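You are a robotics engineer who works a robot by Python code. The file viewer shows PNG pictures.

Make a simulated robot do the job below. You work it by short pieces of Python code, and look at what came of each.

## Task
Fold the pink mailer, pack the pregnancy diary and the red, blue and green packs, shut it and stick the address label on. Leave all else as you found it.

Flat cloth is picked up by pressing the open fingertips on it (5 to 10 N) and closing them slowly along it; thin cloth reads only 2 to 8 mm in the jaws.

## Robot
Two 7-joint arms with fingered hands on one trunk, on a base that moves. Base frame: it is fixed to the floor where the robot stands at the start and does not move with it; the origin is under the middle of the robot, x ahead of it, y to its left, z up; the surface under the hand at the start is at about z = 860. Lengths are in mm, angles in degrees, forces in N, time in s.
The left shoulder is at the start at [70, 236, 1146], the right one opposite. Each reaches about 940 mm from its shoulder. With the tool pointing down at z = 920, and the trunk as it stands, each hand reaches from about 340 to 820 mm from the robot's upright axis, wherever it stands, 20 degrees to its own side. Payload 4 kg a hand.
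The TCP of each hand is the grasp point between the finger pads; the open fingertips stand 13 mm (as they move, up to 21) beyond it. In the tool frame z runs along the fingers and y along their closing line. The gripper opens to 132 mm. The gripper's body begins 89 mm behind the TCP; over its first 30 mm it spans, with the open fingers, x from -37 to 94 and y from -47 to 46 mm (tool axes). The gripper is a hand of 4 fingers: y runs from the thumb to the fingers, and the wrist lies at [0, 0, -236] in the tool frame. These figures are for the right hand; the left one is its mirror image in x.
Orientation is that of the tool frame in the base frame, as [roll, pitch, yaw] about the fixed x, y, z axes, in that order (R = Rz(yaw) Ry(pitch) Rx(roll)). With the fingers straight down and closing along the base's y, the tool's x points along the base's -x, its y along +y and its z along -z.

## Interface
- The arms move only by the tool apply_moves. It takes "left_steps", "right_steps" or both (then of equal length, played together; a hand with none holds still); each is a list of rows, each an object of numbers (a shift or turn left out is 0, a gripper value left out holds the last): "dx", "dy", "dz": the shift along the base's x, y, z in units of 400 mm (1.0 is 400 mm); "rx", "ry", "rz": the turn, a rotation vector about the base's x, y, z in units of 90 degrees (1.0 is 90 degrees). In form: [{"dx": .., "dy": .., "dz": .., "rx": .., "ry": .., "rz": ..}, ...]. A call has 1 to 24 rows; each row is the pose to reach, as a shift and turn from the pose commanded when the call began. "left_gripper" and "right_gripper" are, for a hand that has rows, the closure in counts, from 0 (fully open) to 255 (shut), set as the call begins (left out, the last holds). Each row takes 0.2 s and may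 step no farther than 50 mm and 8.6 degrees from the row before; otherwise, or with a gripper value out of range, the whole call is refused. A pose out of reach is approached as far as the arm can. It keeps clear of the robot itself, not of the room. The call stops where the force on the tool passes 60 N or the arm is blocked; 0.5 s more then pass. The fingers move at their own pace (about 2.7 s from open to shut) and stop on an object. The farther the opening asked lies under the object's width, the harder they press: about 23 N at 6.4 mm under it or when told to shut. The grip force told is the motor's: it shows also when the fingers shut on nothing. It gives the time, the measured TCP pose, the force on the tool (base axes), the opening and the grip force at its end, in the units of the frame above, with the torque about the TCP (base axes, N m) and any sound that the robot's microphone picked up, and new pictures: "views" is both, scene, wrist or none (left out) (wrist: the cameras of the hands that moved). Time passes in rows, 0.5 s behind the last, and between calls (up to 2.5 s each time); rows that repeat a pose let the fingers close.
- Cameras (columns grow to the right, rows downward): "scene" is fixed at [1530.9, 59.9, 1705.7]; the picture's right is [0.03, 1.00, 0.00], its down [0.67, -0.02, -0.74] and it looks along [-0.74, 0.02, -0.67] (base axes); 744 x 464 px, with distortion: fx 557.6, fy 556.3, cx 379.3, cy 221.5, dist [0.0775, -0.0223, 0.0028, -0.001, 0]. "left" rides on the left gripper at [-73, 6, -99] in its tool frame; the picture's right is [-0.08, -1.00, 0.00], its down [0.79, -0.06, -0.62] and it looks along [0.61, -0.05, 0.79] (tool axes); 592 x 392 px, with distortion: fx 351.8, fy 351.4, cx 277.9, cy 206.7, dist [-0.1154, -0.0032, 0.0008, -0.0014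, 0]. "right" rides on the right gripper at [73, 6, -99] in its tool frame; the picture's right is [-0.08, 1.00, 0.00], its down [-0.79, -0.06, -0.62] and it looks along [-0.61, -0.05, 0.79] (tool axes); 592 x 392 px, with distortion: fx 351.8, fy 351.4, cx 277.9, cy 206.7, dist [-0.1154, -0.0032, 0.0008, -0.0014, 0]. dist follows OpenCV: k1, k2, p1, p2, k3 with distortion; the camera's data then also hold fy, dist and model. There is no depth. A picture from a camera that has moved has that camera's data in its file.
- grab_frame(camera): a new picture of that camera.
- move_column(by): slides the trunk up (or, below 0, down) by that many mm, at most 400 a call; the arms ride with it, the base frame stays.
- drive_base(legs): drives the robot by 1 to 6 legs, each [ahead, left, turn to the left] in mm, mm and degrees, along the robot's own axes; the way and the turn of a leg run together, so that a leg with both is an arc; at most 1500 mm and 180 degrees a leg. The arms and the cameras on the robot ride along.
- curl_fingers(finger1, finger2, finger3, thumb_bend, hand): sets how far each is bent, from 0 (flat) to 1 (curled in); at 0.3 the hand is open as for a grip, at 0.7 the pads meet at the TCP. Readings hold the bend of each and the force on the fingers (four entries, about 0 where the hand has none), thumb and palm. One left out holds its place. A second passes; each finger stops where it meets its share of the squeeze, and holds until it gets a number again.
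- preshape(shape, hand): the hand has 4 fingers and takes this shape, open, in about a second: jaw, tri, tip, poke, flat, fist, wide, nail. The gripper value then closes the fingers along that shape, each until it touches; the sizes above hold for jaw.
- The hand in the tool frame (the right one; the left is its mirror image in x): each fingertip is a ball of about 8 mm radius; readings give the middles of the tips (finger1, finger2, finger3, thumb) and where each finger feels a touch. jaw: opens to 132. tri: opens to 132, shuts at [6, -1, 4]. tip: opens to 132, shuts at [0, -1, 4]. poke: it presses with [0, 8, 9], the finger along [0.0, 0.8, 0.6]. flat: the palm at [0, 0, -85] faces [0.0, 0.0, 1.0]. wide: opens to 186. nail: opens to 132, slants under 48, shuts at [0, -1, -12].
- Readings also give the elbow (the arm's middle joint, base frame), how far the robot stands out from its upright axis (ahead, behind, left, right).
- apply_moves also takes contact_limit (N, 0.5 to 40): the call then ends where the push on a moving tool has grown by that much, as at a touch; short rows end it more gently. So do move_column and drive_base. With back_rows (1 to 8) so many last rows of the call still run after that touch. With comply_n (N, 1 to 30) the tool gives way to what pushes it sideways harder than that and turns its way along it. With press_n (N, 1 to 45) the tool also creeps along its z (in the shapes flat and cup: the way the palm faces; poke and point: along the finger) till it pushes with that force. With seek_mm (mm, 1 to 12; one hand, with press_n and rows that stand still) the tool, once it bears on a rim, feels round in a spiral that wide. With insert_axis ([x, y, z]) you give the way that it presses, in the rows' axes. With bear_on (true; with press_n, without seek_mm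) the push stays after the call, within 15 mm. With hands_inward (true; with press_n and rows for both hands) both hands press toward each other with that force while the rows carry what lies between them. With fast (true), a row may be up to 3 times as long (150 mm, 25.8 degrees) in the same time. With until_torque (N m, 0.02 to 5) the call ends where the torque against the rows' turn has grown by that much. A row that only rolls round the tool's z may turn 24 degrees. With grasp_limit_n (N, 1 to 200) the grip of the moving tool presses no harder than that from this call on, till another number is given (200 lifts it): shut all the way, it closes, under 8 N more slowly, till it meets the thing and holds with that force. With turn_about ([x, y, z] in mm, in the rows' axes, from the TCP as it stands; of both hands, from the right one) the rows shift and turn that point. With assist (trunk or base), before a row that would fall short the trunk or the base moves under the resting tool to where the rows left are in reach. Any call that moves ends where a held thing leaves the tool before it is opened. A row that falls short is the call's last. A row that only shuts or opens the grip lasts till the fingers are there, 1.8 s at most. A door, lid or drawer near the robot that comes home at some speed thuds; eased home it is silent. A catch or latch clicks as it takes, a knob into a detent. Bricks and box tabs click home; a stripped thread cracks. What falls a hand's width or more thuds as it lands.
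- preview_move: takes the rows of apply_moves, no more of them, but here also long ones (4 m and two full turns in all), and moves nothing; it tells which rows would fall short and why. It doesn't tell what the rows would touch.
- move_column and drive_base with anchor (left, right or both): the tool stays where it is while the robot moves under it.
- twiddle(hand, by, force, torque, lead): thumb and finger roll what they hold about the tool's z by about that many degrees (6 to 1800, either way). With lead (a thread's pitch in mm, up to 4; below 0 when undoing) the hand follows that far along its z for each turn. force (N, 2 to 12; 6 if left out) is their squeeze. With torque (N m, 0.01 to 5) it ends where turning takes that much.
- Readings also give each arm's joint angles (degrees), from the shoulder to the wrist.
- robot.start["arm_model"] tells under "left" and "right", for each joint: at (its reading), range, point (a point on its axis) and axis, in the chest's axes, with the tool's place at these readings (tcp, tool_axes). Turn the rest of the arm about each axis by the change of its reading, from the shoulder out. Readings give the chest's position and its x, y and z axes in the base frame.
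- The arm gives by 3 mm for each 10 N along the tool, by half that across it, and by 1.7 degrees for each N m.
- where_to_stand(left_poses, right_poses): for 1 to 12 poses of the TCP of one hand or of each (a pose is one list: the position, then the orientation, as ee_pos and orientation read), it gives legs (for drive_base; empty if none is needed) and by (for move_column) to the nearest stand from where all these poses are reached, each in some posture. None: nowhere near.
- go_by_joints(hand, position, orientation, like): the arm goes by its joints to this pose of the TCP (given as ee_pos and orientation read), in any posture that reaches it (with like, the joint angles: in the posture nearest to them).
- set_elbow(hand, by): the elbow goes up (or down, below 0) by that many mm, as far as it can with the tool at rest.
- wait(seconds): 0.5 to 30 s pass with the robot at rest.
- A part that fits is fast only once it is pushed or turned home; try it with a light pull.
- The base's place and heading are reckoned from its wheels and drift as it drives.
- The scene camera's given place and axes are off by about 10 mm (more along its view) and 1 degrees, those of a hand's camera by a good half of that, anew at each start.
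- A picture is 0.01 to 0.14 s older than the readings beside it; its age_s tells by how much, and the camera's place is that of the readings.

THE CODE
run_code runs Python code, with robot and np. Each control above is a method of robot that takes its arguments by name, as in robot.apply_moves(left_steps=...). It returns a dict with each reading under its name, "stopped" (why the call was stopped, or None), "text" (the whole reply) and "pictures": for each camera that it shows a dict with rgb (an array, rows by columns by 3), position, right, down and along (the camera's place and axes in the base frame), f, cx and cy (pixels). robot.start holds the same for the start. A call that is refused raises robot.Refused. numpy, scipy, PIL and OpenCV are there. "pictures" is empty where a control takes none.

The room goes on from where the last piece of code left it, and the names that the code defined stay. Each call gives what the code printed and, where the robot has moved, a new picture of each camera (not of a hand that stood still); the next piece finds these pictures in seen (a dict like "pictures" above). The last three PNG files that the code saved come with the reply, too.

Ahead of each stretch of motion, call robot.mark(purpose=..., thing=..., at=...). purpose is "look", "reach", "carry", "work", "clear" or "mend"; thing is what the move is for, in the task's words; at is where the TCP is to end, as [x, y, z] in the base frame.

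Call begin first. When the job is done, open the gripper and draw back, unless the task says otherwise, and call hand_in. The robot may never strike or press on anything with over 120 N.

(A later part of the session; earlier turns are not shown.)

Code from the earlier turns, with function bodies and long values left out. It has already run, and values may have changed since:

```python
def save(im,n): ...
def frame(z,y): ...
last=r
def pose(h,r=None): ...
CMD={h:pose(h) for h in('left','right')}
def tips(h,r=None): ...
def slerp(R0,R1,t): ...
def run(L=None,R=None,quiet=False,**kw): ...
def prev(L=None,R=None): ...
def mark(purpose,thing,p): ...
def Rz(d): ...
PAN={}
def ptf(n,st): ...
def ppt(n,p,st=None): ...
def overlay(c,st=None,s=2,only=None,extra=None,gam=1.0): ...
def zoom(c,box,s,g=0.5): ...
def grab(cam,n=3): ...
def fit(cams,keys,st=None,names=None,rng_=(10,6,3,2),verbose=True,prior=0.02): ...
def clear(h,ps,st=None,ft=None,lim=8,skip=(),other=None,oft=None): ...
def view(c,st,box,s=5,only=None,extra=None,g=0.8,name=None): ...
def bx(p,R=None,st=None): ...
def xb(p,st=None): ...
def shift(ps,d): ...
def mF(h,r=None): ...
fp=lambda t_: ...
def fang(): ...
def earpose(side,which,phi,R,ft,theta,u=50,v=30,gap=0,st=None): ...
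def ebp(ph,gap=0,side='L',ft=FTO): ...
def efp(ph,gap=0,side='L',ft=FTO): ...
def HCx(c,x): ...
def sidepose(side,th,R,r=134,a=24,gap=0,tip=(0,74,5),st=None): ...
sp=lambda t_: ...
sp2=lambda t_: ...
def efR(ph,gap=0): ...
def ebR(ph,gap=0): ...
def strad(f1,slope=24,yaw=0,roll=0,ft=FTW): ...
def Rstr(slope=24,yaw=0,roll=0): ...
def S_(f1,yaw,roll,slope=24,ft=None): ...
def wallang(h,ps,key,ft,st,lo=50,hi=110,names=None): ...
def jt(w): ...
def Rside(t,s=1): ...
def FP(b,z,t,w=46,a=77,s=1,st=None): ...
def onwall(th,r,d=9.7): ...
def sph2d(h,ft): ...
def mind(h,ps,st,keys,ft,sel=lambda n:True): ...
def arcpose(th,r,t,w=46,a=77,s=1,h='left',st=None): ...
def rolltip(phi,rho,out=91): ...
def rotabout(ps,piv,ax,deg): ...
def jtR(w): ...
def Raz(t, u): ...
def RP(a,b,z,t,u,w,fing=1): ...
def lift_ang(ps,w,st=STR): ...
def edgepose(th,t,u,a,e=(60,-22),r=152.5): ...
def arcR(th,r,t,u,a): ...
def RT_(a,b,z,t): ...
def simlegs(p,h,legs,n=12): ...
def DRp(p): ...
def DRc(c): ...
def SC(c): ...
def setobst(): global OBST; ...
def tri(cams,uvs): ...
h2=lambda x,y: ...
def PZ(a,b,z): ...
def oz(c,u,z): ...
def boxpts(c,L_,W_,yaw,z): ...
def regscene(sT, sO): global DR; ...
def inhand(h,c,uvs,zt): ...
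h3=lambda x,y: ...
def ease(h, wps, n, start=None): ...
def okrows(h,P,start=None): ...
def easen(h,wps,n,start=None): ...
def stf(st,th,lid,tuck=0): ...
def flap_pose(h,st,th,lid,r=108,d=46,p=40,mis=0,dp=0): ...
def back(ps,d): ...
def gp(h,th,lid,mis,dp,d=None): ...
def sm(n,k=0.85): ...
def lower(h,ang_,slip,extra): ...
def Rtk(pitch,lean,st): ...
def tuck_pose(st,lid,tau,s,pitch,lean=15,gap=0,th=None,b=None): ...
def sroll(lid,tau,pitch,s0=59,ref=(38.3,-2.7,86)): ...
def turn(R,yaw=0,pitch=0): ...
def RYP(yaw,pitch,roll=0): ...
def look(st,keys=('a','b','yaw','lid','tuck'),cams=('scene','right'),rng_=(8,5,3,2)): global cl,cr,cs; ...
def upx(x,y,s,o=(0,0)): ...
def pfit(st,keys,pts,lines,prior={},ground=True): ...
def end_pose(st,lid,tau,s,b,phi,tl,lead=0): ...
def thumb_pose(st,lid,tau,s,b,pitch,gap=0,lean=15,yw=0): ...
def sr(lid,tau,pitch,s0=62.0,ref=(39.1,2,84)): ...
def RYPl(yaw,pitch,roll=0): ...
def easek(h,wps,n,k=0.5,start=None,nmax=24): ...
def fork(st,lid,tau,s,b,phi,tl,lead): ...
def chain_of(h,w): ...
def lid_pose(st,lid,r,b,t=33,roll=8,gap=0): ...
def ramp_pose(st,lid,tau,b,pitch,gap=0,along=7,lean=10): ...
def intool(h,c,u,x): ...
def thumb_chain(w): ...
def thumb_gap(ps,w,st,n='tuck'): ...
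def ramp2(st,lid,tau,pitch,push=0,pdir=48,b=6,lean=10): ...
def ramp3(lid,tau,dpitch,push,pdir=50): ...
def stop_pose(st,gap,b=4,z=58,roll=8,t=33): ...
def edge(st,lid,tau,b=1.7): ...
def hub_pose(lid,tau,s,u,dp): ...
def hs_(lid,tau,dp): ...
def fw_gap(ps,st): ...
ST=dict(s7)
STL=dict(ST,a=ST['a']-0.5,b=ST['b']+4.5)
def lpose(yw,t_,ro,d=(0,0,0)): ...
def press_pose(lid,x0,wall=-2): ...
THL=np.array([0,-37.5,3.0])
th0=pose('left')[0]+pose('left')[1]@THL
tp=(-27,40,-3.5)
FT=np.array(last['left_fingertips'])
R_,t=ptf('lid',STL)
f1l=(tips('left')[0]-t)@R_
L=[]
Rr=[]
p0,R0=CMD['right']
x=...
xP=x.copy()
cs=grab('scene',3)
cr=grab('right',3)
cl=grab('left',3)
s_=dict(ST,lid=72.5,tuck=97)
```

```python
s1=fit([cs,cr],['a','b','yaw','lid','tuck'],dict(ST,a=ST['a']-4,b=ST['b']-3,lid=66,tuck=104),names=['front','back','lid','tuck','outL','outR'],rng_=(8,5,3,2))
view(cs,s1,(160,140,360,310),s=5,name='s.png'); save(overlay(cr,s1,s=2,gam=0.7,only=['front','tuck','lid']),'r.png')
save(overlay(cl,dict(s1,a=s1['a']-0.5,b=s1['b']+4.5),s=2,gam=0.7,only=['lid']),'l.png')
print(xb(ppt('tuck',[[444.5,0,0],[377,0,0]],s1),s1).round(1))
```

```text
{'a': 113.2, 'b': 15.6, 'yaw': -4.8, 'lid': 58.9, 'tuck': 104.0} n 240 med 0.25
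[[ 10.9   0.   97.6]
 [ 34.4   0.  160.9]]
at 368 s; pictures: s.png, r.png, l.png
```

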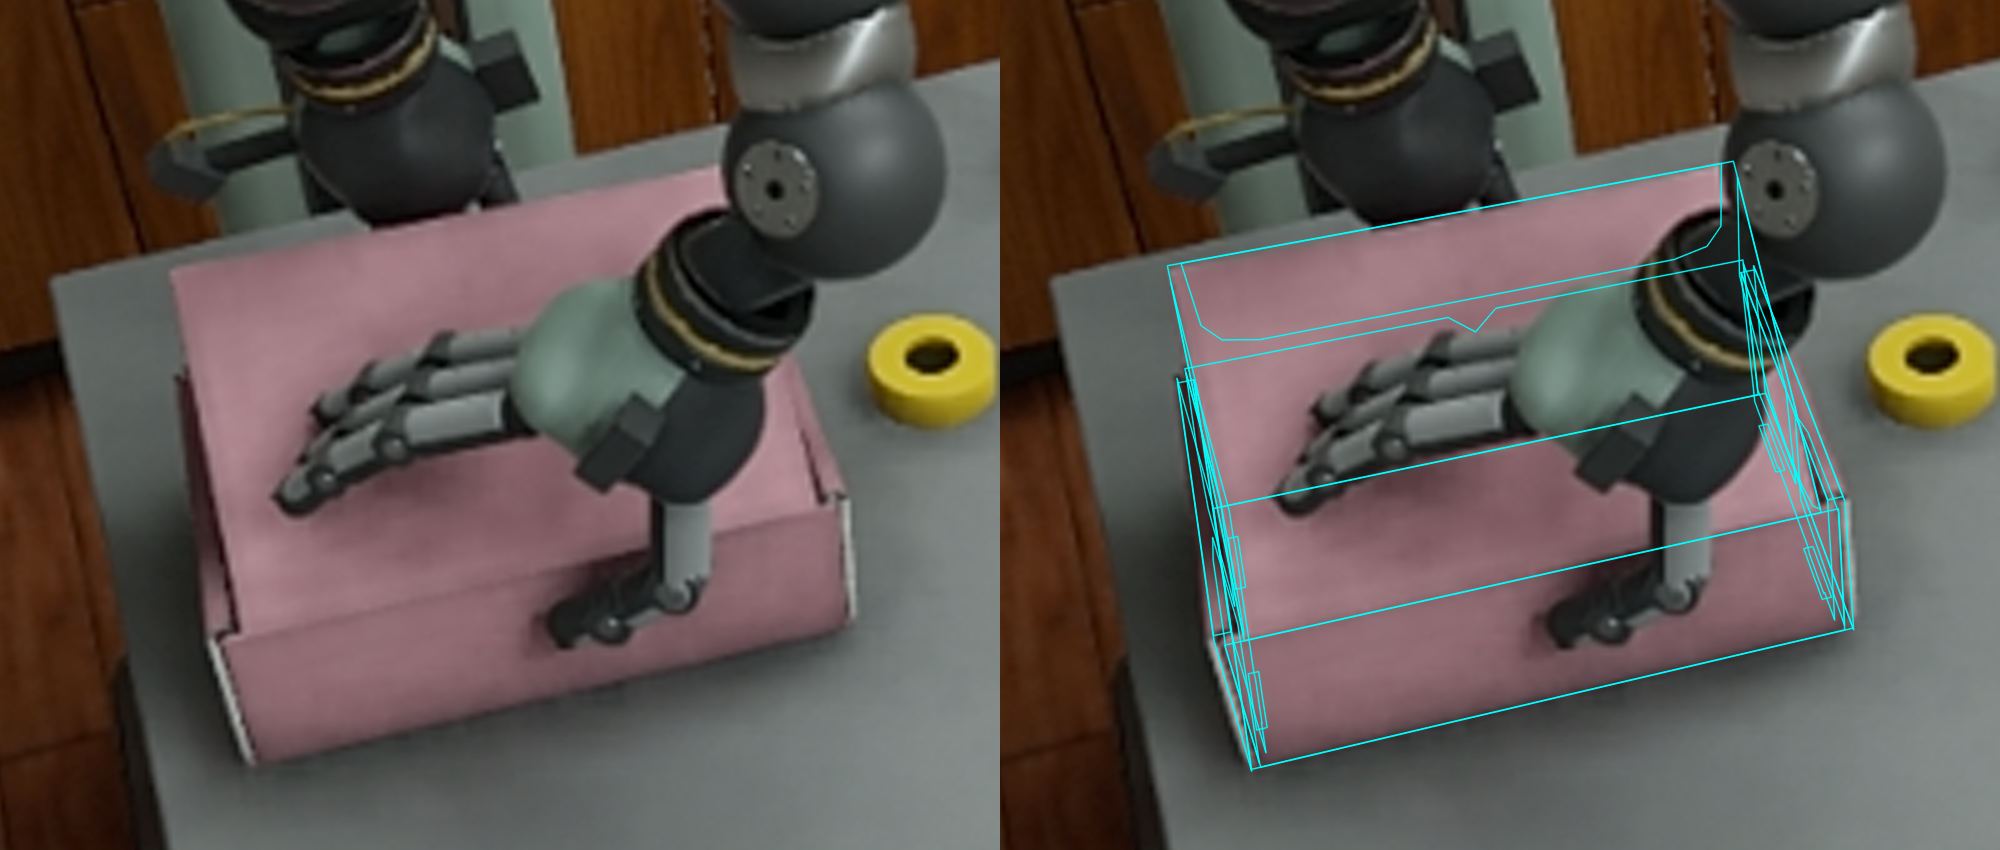

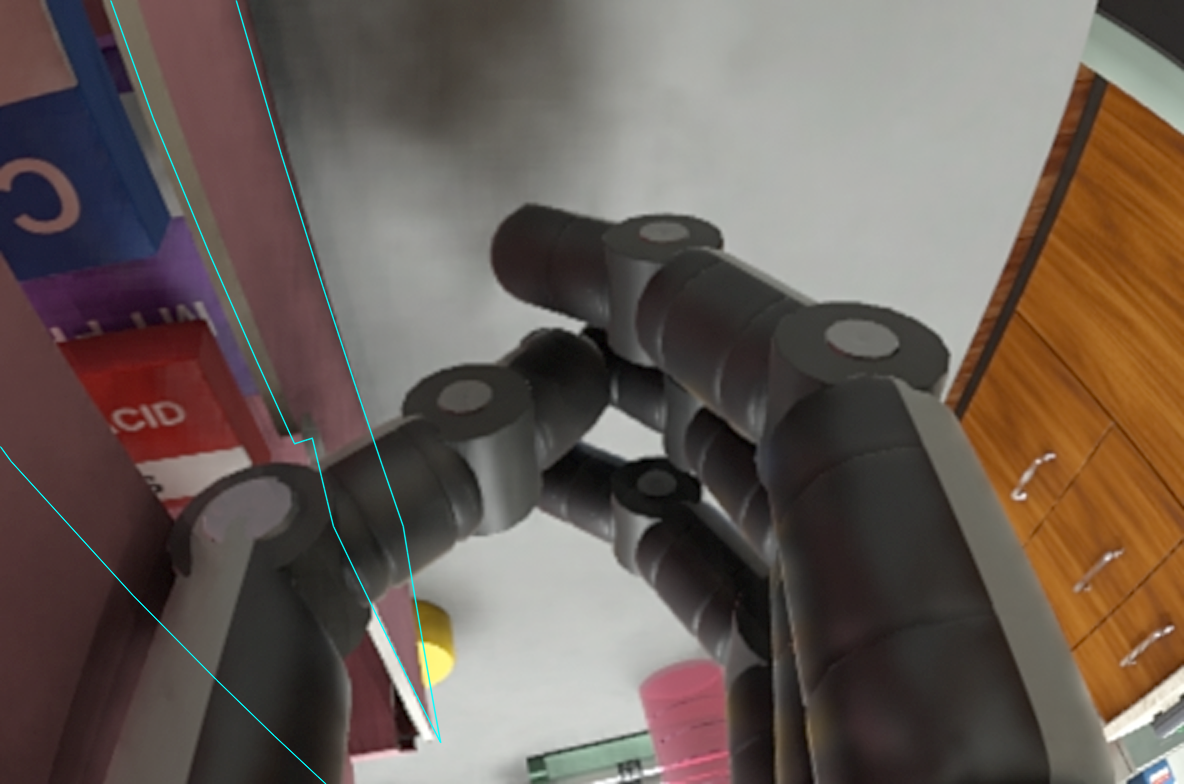

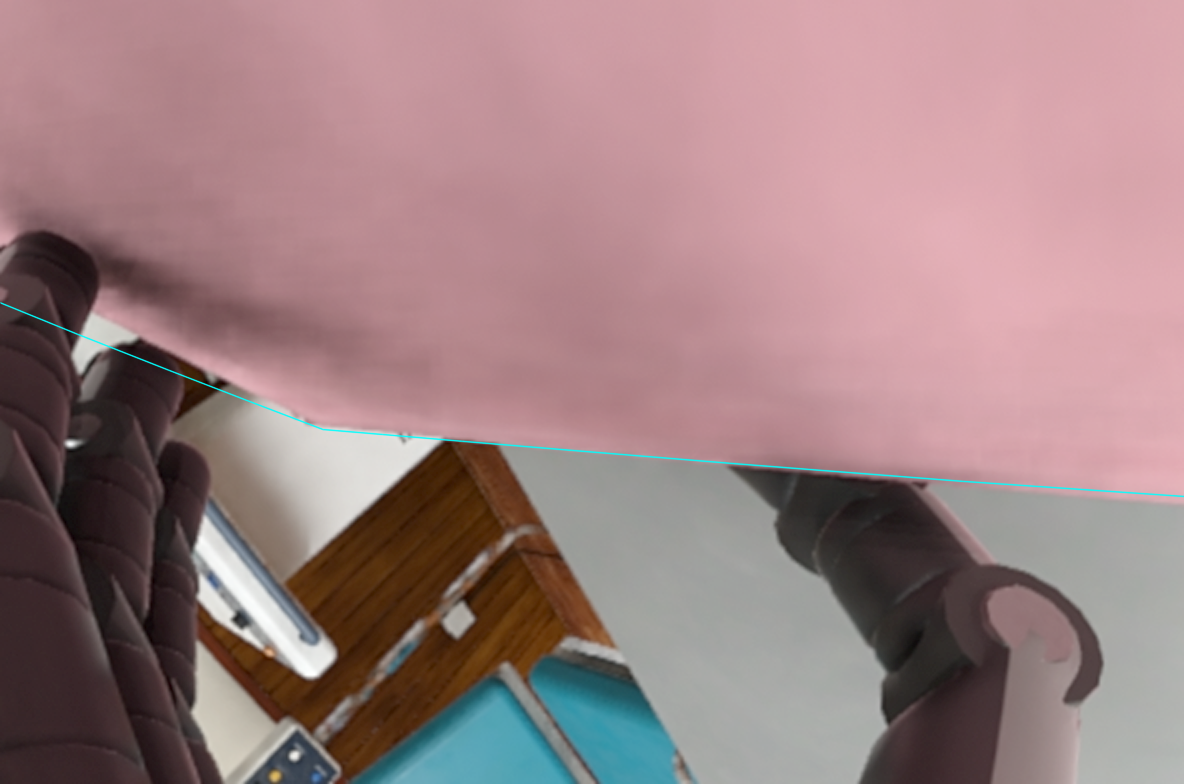

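```python
s1L=dict(s1,a=s1['a']-0.5,b=s1['b']+4.5)
f=xb(tips('left')[0],s1L); v=np.array([157.4-f[0],f[2]-76.4]); rr=np.linalg.norm(v); e=np.degrees(np.arctan2(v[1],v[0])-np.arcsin(9.5/rr)); print('f1',f.round(1),'eps',e,'lid',93.3-e)
print('thumb',xb(tips('left')[3],s1L).round(1))
pr,Rr_=pose('right'); tch=pr+Rr_@np.array(last['right_touch'][3]); print('right touch',xb(tch,s1).round(1))
ims=[]
for lid in (66,69,72):
    im=overlay(cl,dict(s1L,lid=lid),s=2,gam=0.7,only=['lid'])[150:550,0:600]; ims.append(im)
save(np.hstack(ims),'l.png')
ims=[view(cs,dict(s1,lid=lid),(180,160,320,230),s=5,only=['lid'])[:,700:] for lid in(66,69,72)]
save(np.hstack(ims),'s.png')
save(zoom(cr,(0,0,260,392),3,0.5),'r.png')
```

```text
f1 [ 95.8 -62.9 118.2] eps 26.82007275547979 lid 66.47992724452021
thumb [168.6   5.2  52.2]
right touch [10.7  1.8 85.2]
at 368 s; pictures: l.png, r.png
```

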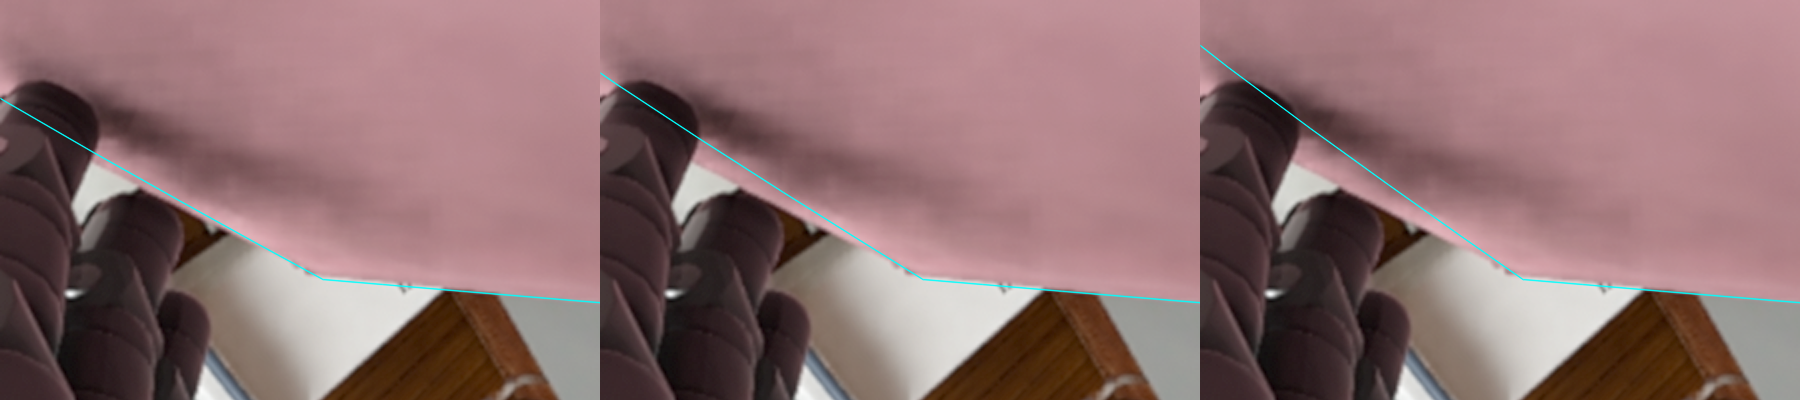

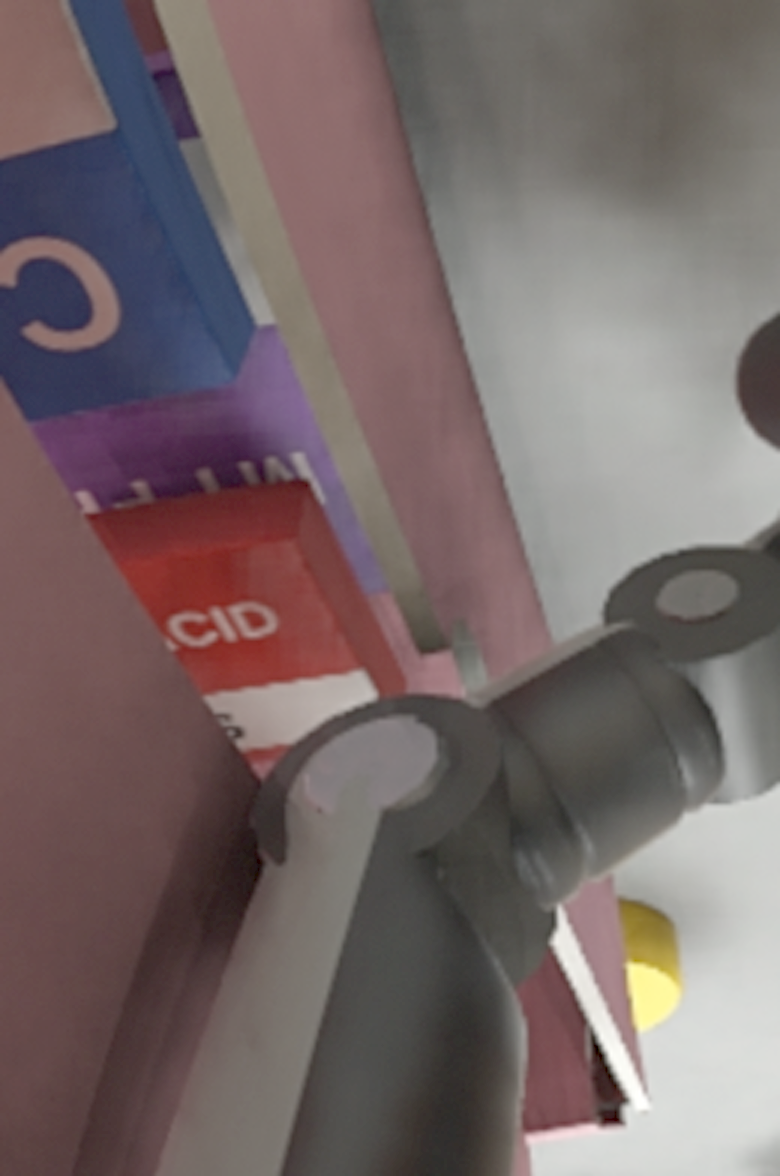

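```python
ST=dict(s1,lid=65.7,tuck=103); STL=dict(ST,a=ST['a']-0.5,b=ST['b']+4.5)
FT=np.array(last['left_fingertips'])
pc,Rc=CMD['left']; th0=pc+Rc@THL; tp=tuple(xP[:3]+np.array([-3.877-STL['yaw'],0,0]))
R_,t=ptf('lid',STL); f1l=(pc+Rc@FT[0]-t)@R_; print(f1l-[227.5,0,0],xb(th0,STL), lpose(*tp)[0],pc)
x=np.array(list(tp)+[0,0.]); L=[];Rr=[]; p0,R0=CMD['right']
l0=65.7+np.degrees((f1l[2]+10.1)/66); print(l0)
for s in sm(10,0.6):
    ps,x=press_pose(l0+s*(80.5-l0),x,wall=0); L.append(ps)
    Rr.append((p0+Rz(ST['yaw'])@np.array([-5,0,2.5])*s**1.8,R0))
print([l[0].round(1).tolist() for l in L[::3]],x)
print(clear('left',L[-1],dict(STL,lid=73,tuck=98),ft=FT+[[0,4,-2],[0,0,0],[0,0,0],[0,0,0]],lim=5))
print(clear('right',Rr[-1],dict(ST,lid=73,tuck=98),ft=np.array(last['right_fingertips']),lim=6))
xP=x.copy()
mark('work','pink mailer lid: press it down, tuck behind the front wall',L[-1][0])
r=run(L=L,R=Rr,contact_limit=12)
cs=grab('scene',3); cr=grab('right',3); cl=grab('left',3)
f=xb(tips('left')[0],STL); v=np.array([157.4-f[0],f[2]-76.4]); rr=np.linalg.norm(v); e=np.degrees(np.arctan2(v[1],v[0])-np.arcsin(9.5/rr)); print('f1',f.round(1),'eps',e,'lid',93.3-e)
s_=dict(ST,lid=92.7-e,tuck=100)
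save(zoom(cs,(130,60,430,300),3,0.8),'s.png'); save(overlay(cr,s_,s=2,gam=0.6,only=['front','tuck']),'r.png'); save(overlay(cl,dict(STL,lid=s_['lid']),s=2,gam=0.7,only=['lid']),'l.png')
print(last['left_fingertips'],last['left_touch'],last['right_touch'])
```

```text
[ 72.9 -62.1  -7.9] [170.9   6.2  52.6] [264.9 -10.2  76.5] [264.9 -10.2  76.5]
67.60202288979356
[[264.8, -10.2, 76.0], [264.0, -10.1, 73.5], [263.2, -9.9, 69.3], [262.8, -9.8, 67.2]] [-29.5  31.8 -11.6   0.6  -7.2]
lid/f1.tip:-5.9 lid/f2.tip:-1.3 lid/f1:0.4 back/thumb.tip:4.0
front/thumb:-2.4 tuck/thumb:2.1 lid/thumb:5.8
t=371.0 stopped: None {'left_touch': [[-25.7, 85.9, 3.9], None, None, None], 'right_touch': [None, None, None, [0.8, -46.8, -38.6]], "left joints allow a turn about the tool's z of": [230.0, -180.0], "right joints allow a turn about the tool's z of": [180.0, -180.0]}
  L p [260.5  -9.9  68.9] z [-0.16, -0.54, -0.82] y [-0.55, -0.64, 0.53] F [2.8 1.2 3.3] w 112.0 g 1.7 ff [4.0, 0.0, 0.0, 0.1, 0.1, 0.0] q [91, 11, -112, 56, -47, 40, 24]
  R p [67.4 26.7 60.5] z [-0.18, 0.18, -0.97] y [-0.98, 0.03, 0.19] F [-1.2  1.5  0. ] w 0.1 g 13.8 ff [0.1, 0.1, 0.0, 0.0, 2.5, 0.1] q [108, 14, -124, 103, -48, 22, 0]
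f1 [ 86.5 -66.2 111.6] eps 19.518459476351467 lid 73.78154052364853
[[-23.0, 87.5, -1.1], [0.4, 73.8, 4.9], [24.2, 74.2, 4.9], [-0.5, -37.4, 3.0]] [[-25.7, 85.9, 3.9], None, None, None] [None, None, None, [0.8, -46.8, -38.6]]
at 374 s; pictures: scene, right, left, s.png, r.png, l.png
```

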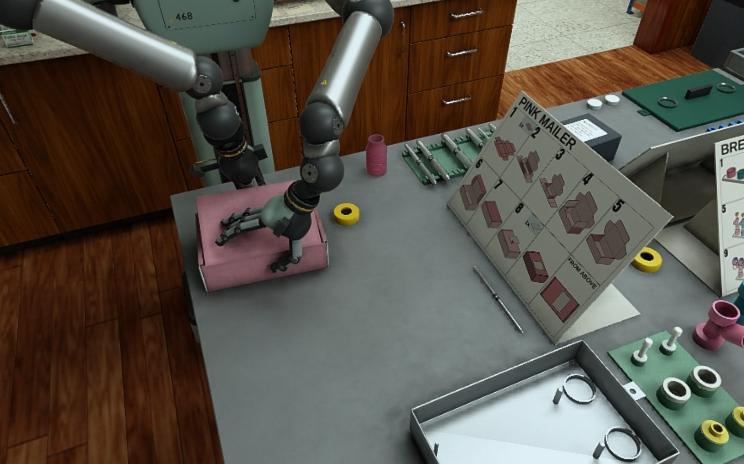

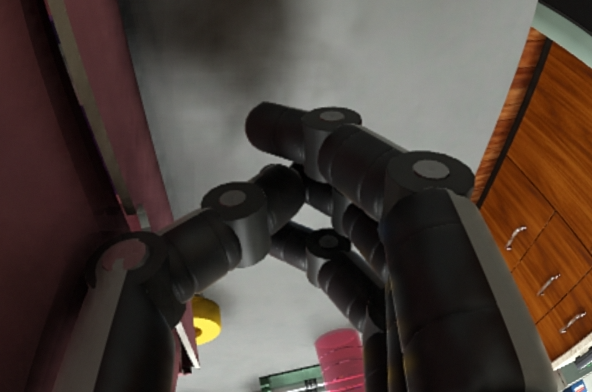

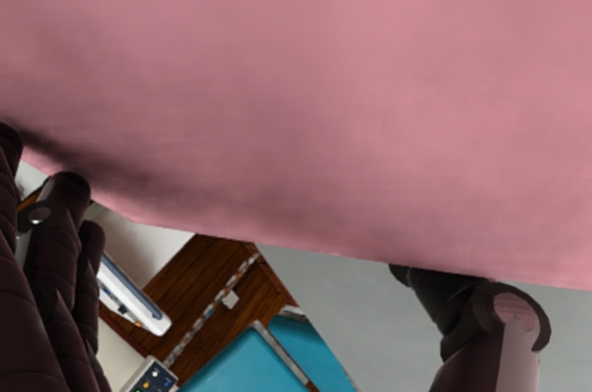

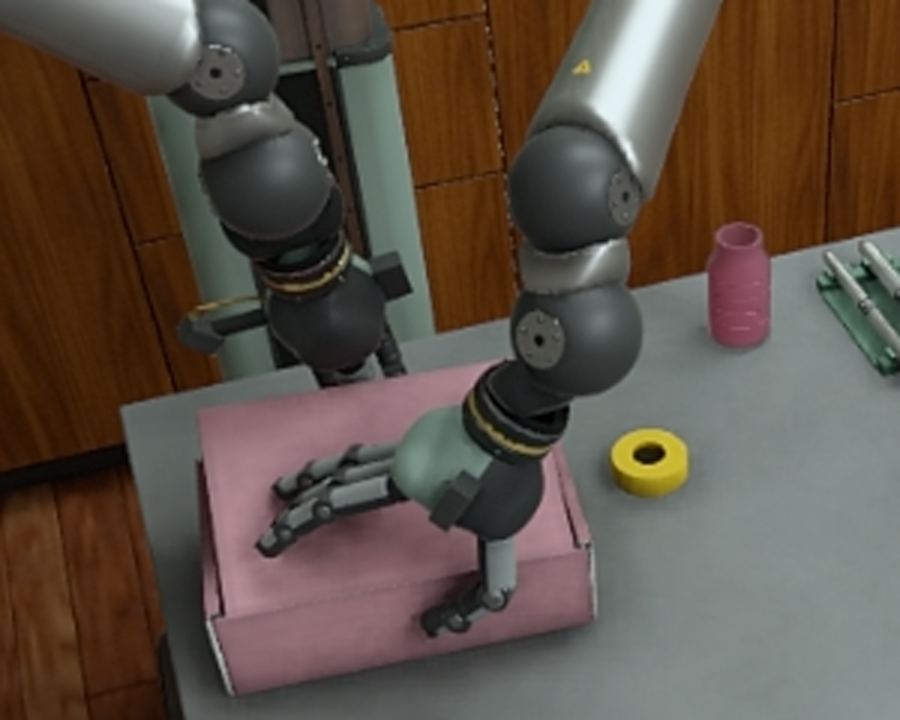

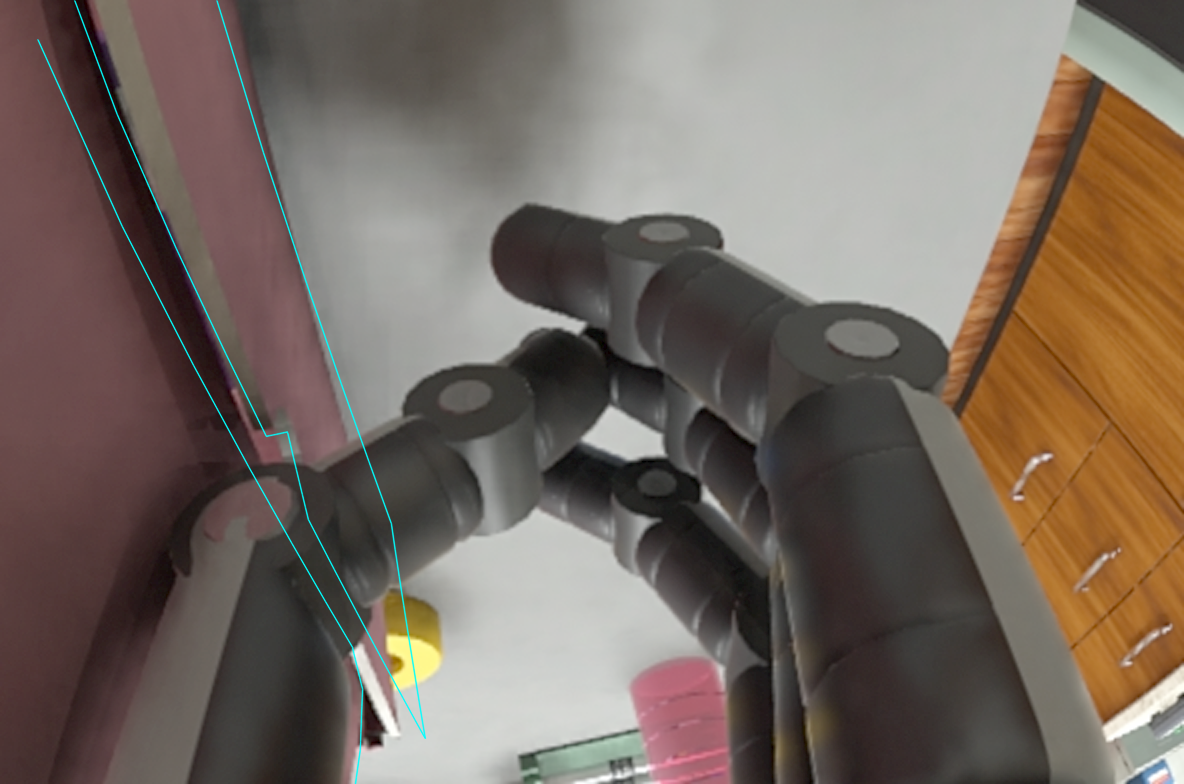

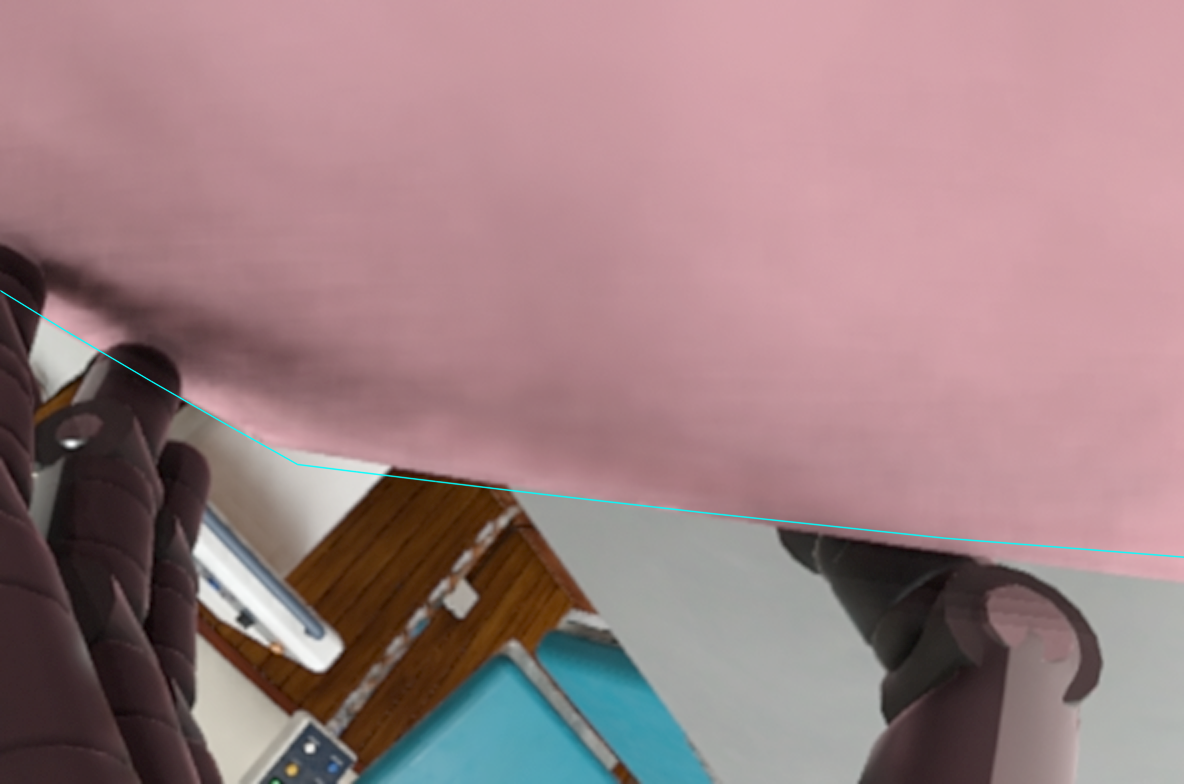

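```python
s2=fit([cs,cr],['a','b','yaw'],dict(ST,a=ST['a']-2,b=ST['b']-3,yaw=-3.5,lid=72,tuck=97),names=['front','back','outL','outR'],rng_=(8,5,3,2))
s2L=dict(s2,a=s2['a']-0.5,b=s2['b']+4.5)
f=xb(tips('left')[0],s2L); v=np.array([157.4-f[0],f[2]-76.4]); rr=np.linalg.norm(v); e=np.degrees(np.arctan2(v[1],v[0])-np.arcsin(9.5/rr)); print('f1',f.round(1),'eps',e,'lid',93.3-e, 'thumb',xb(tips('left')[3],s2L).round(1))
pr,Rr_=pose('right'); tch=pr+Rr_@np.array(last['right_touch'][3]); print('right touch',xb(tch,s2).round(1))
view(cs,s2,(160,140,360,310),s=5,name='s.png',only=['front','back','lid','outL','outR'])
view(cr,s2,(0,0,260,392),s=3,name='r.png',only=['front','tuck','lid'],g=0.45)
save(overlay(cl,s2L,s=2,gam=0.7,only=['lid']),'l.png')
print(xb(ppt('tuck',[[444.5,0,0],[377,0,0]],s2),s2).round(1))
```

```text
{'a': 113.6, 'b': 18.8, 'yaw': -7.7} n 158 med 0.36
f1 [ 89.9 -64.7 111.6] eps 20.366958748723896 lid 72.93304125127611 thumb [167.2  12.2  46.5]
right touch [ 6.7 -0.1 89. ]
[[  1.8   0.   65.3]
 [ 18.5   0.  130.7]]
at 374 s; pictures: s.png, r.png, l.png
```

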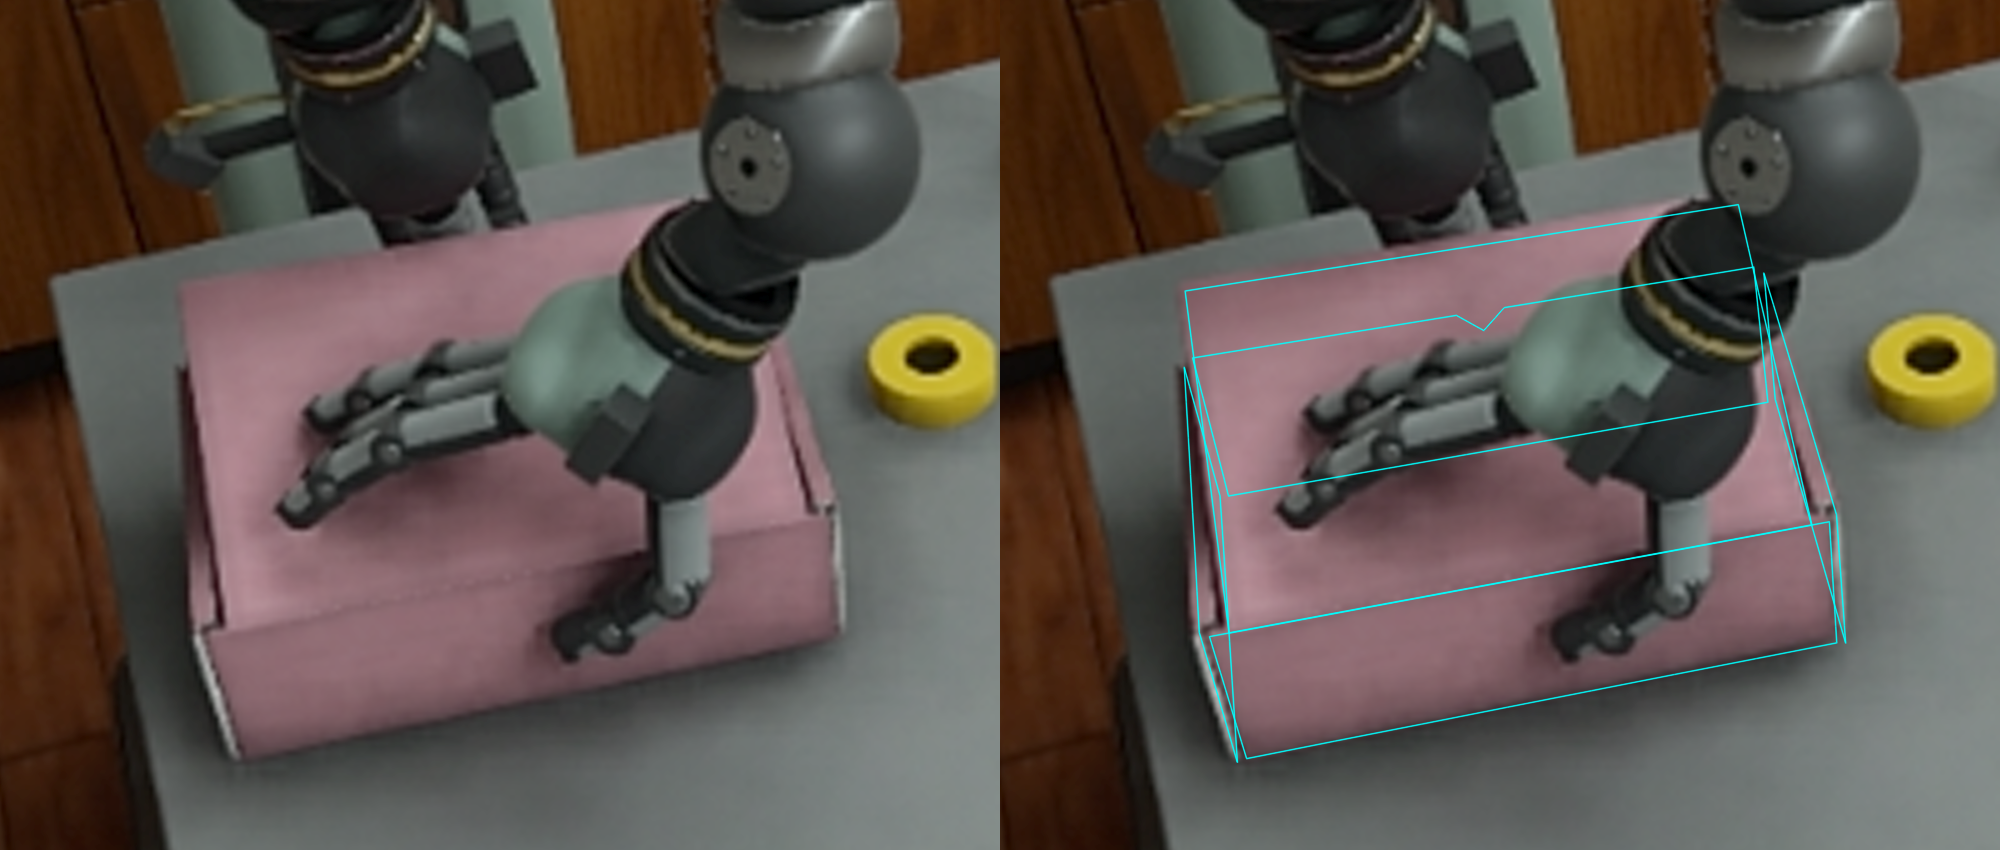

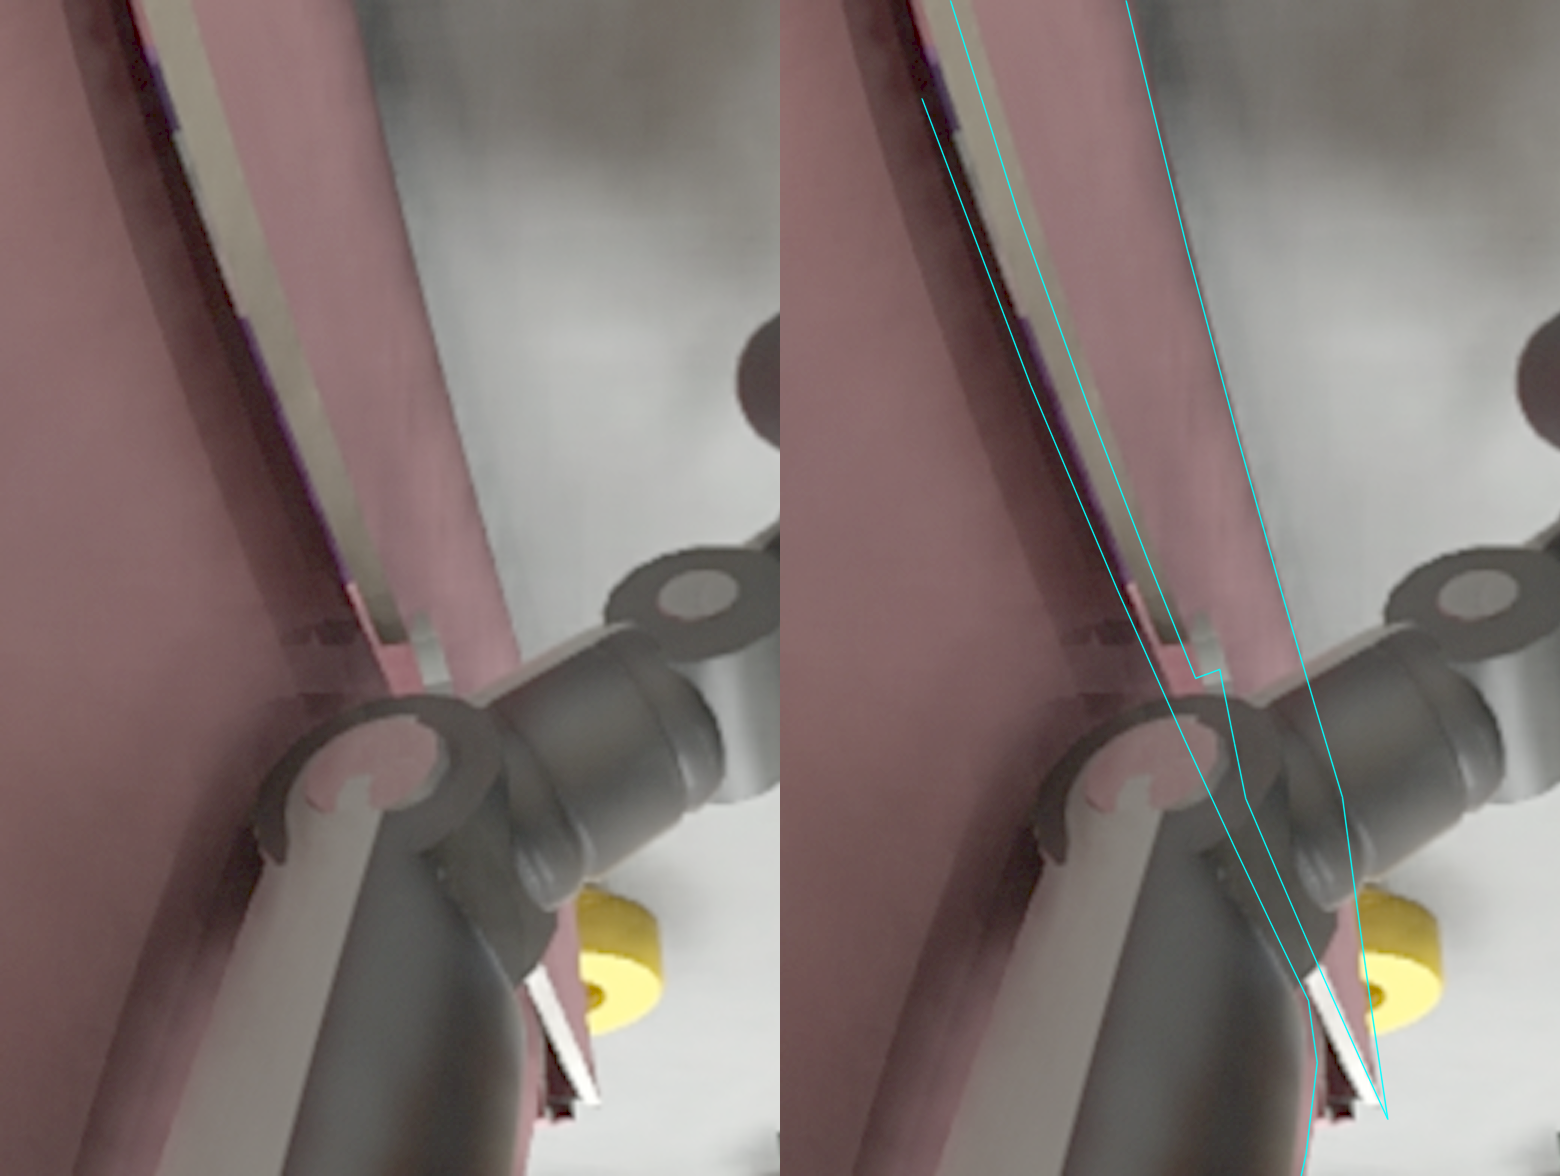

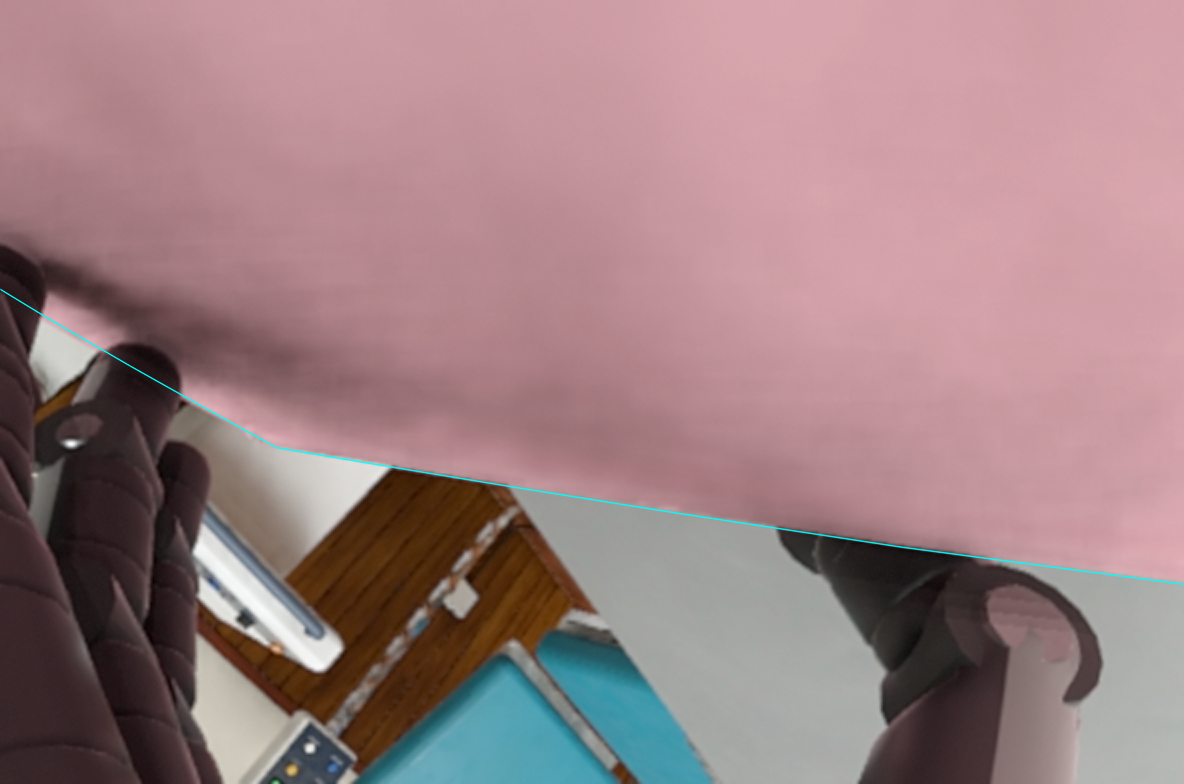

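```python
ST=dict(s2,lid=71.5,tuck=96); STL=dict(ST,a=ST['a']-0.5,b=ST['b']+4.5)
FT=np.array(last['left_fingertips']); FTR=np.array(last['right_fingertips'])
def lidpt(r_,b_,lid,h_,st=None):
    R_,t=ptf('lid',dict(st or ST,lid=lid)); return t+R_@np.array([227.5+r_,b_,-h_])
pc,Rc=CMD['left']; n_=lidpt(75,0,76,0,STL)-lidpt(75,0,76,1,STL); print(n_)
Lend=(pc+np.array([-2.0,0.3,-11.5]),Rc)
p0,R0=CMD['right']; Y=Rz(ST['yaw'])
RP=Y@frame([-0.10,0.04,-1],[-1,0,0.1]) if False else None
```

```text
[-0.3  0.  -1. ]
at 374 s; pictures: none, as the robot has not moved
```

```python
RP=Y@frame([-0.06,0.03,-1],[-1,0,0])
def rpress(lid,h_,r_=128,b_=-5):
    c=lidpt(r_,b_,lid,9.6+h_); return c-RP@FTR[1],RP
hov=rpress(74,10)
print(xb(p0),xb(hov[0]))
wps=[(p0+Y@np.array([-12,0,8]),R0),(p0+Y@np.array([-16,0,60]),slerp(R0,RP,0.5)),(bx([-35,-3,hov[0][2]+14]),RP),(hov[0]+Y@np.array([-18,0,14]),RP),hov]
Rr=easen('right',wps,14)
L=[(pc+(Lend[0]-pc)*s,Rc) for s in sm(5,0.5)]
for i,ps in enumerate(Rr):
    print(i,xb(ps[0]).round(0),clear('right',ps,dict(ST,lid=73,tuck=94),ft=FTR,lim=7,other=Lend,oft=FT))
print(clear('left',Lend,dict(STL,lid=78,tuck=92),ft=FT,lim=6))
print(prev(R=Rr))
```

```text
[-47.    1.7  60.5] [ 55.7  -4.3 144.3]
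0 [-49.   2.  62.] tuck/thumb:1.6 front/thumb:1.9
1 [-53.   2.  65.] front/thumb:6.3 tuck/thumb:6.3
2 [-58.   2.  72.] 
3 [-60.   2.  86.] 
4 [-62.   2. 106.] 
5 [-56.   1. 129.] 
6 [-40.  -2. 151.] 
7 [-17.  -3. 158.] 
8 [  8.  -4. 158.] 
9 [ 28.  -4. 158.] 
10 [ 42.  -4. 154.] 
11 [ 49.  -4. 149.] 
12 [ 54.  -4. 146.] 
13 [ 56.  -4. 144.] 
lid/f2.tip:-7.7 lid/f1.tip:-7.6 lid/f1:-2.1 lid/f2:-0.7 back/thumb.tip:2.0 lid/f3.tip:2.6 back/thumb:5.1
every row is in reach
right fingertips at the last pose, as now bent (base frame): [[667.0, -190.0, 1000.0], [649.0, -170.0, 996.0], [656.0, -145.0, 1001.0], [661.0, -167.0, 1004.0]]
{'stopped': None, 'text': 'every row is in reach\nright fingertips at the last pose, as now bent (base frame): [[667.0, -190.0, 1000.0], [649.0, -170.0, 996.0], [656.0, -145.0, 1001.0], [661.0, -167.0, 1004.0]]', 'every row is in reach': '', 'right fingertips at the last pose, as now bent (base frame)': [[667.0, -190.0, 1000.0], [649.0, -170.0, 996.0], [656.0, -145.0, 1001.0], [661.0, -167.0, 1004.0]], 'pictures': {}}
at 376 s; pictures: scene
```

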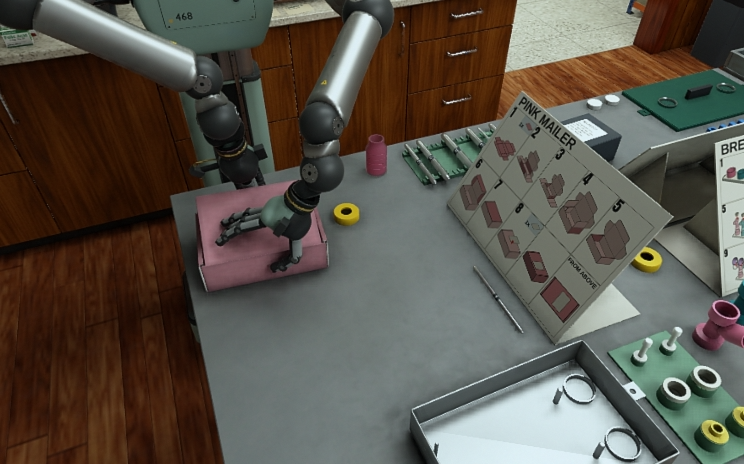

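```python
hov=rpress(74,8,r_=133)
wps=[(p0+Y@np.array([-12,0,8]),R0),(p0+Y@np.array([-16,0,60]),slerp(R0,RP,0.5)),(bx([-35,-3,hov[0][2]+14]),RP),(hov[0]+Y@np.array([-18,0,14]),RP),hov]
Rr=[(p0+Y@np.array([-1,0,0.5]),R0),(p0+Y@np.array([-2,0,1]),R0)]
Rr=Rr+easen('right',wps,13,start=Rr[-1])
Lend=(pc+np.array([-1.5,0.3,-9.5]),Rc); L=[(pc+(Lend[0]-pc)*s,Rc) for s in sm(4,0.4)]
mark('reach','pink mailer lid: front edge, to press it home',hov[0])
r=run(L=L,R=Rr)
cs=grab('scene',3); cr=grab('right',3); cl=grab('left',3)
f=xb(tips('left')[0],STL); v=np.array([157.4-f[0],f[2]-76.4]); rr=np.linalg.norm(v); e=np.degrees(np.arctan2(v[1],v[0])-np.arcsin(9.5/rr)); print('f1',f.round(1),'eps',e,'lid',93.3-e)
s3=fit([cs,cr],['a','b','yaw'],dict(ST,lid=92-e,tuck=90),names=['front','back','outL','outR'],rng_=(8,5,3,2))
view(cs,s3,(160,140,360,310),s=5,name='s.png',only=['front','back','lid','outL','outR']); save(overlay(cr,s3,s=2,gam=0.7,only=['front','lid']),'r.png')
```

```text
t=379.6 stopped: None {'left_touch': [[-26.2, 89.5, 1.7], [-2.3, 75.3, 8.7], None, None], "left joints allow a turn about the tool's z of": [230.0, -180.0], "right joints allow a turn about the tool's z of": [180.0, -180.0]}
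  L p [261.1  -8.9  60.3] z [-0.16, -0.55, -0.82] y [-0.55, -0.64, 0.54] F [ 2.7 -0.4  6.6] w 116.3 g 3.1 ff [2.6, 4.2, 0.0, 0.0, 0.0, 0.1] q [90, 11, -112, 56, -47, 40, 24]
  R p [161.3   7.  143.2] z [-0.07, 0.04, -1.0] y [-0.99, 0.13, 0.07] F [ 0.7 -0.8 -0.3] w 0.1 g 14.0 ff [0.1, 0.0, 0.0, 0.1, 0.1, 0.1] q [118, 6, -125, 88, -57, 32, -3]
f1 [ 88.9 -64.2 106.9] eps 16.73245968443045 lid 76.56754031556954
{'a': 112.8, 'b': 19.3, 'yaw': -7.3} n 129 med 0.31
at 382 s; pictures: scene, right, left, s.png, r.png
```

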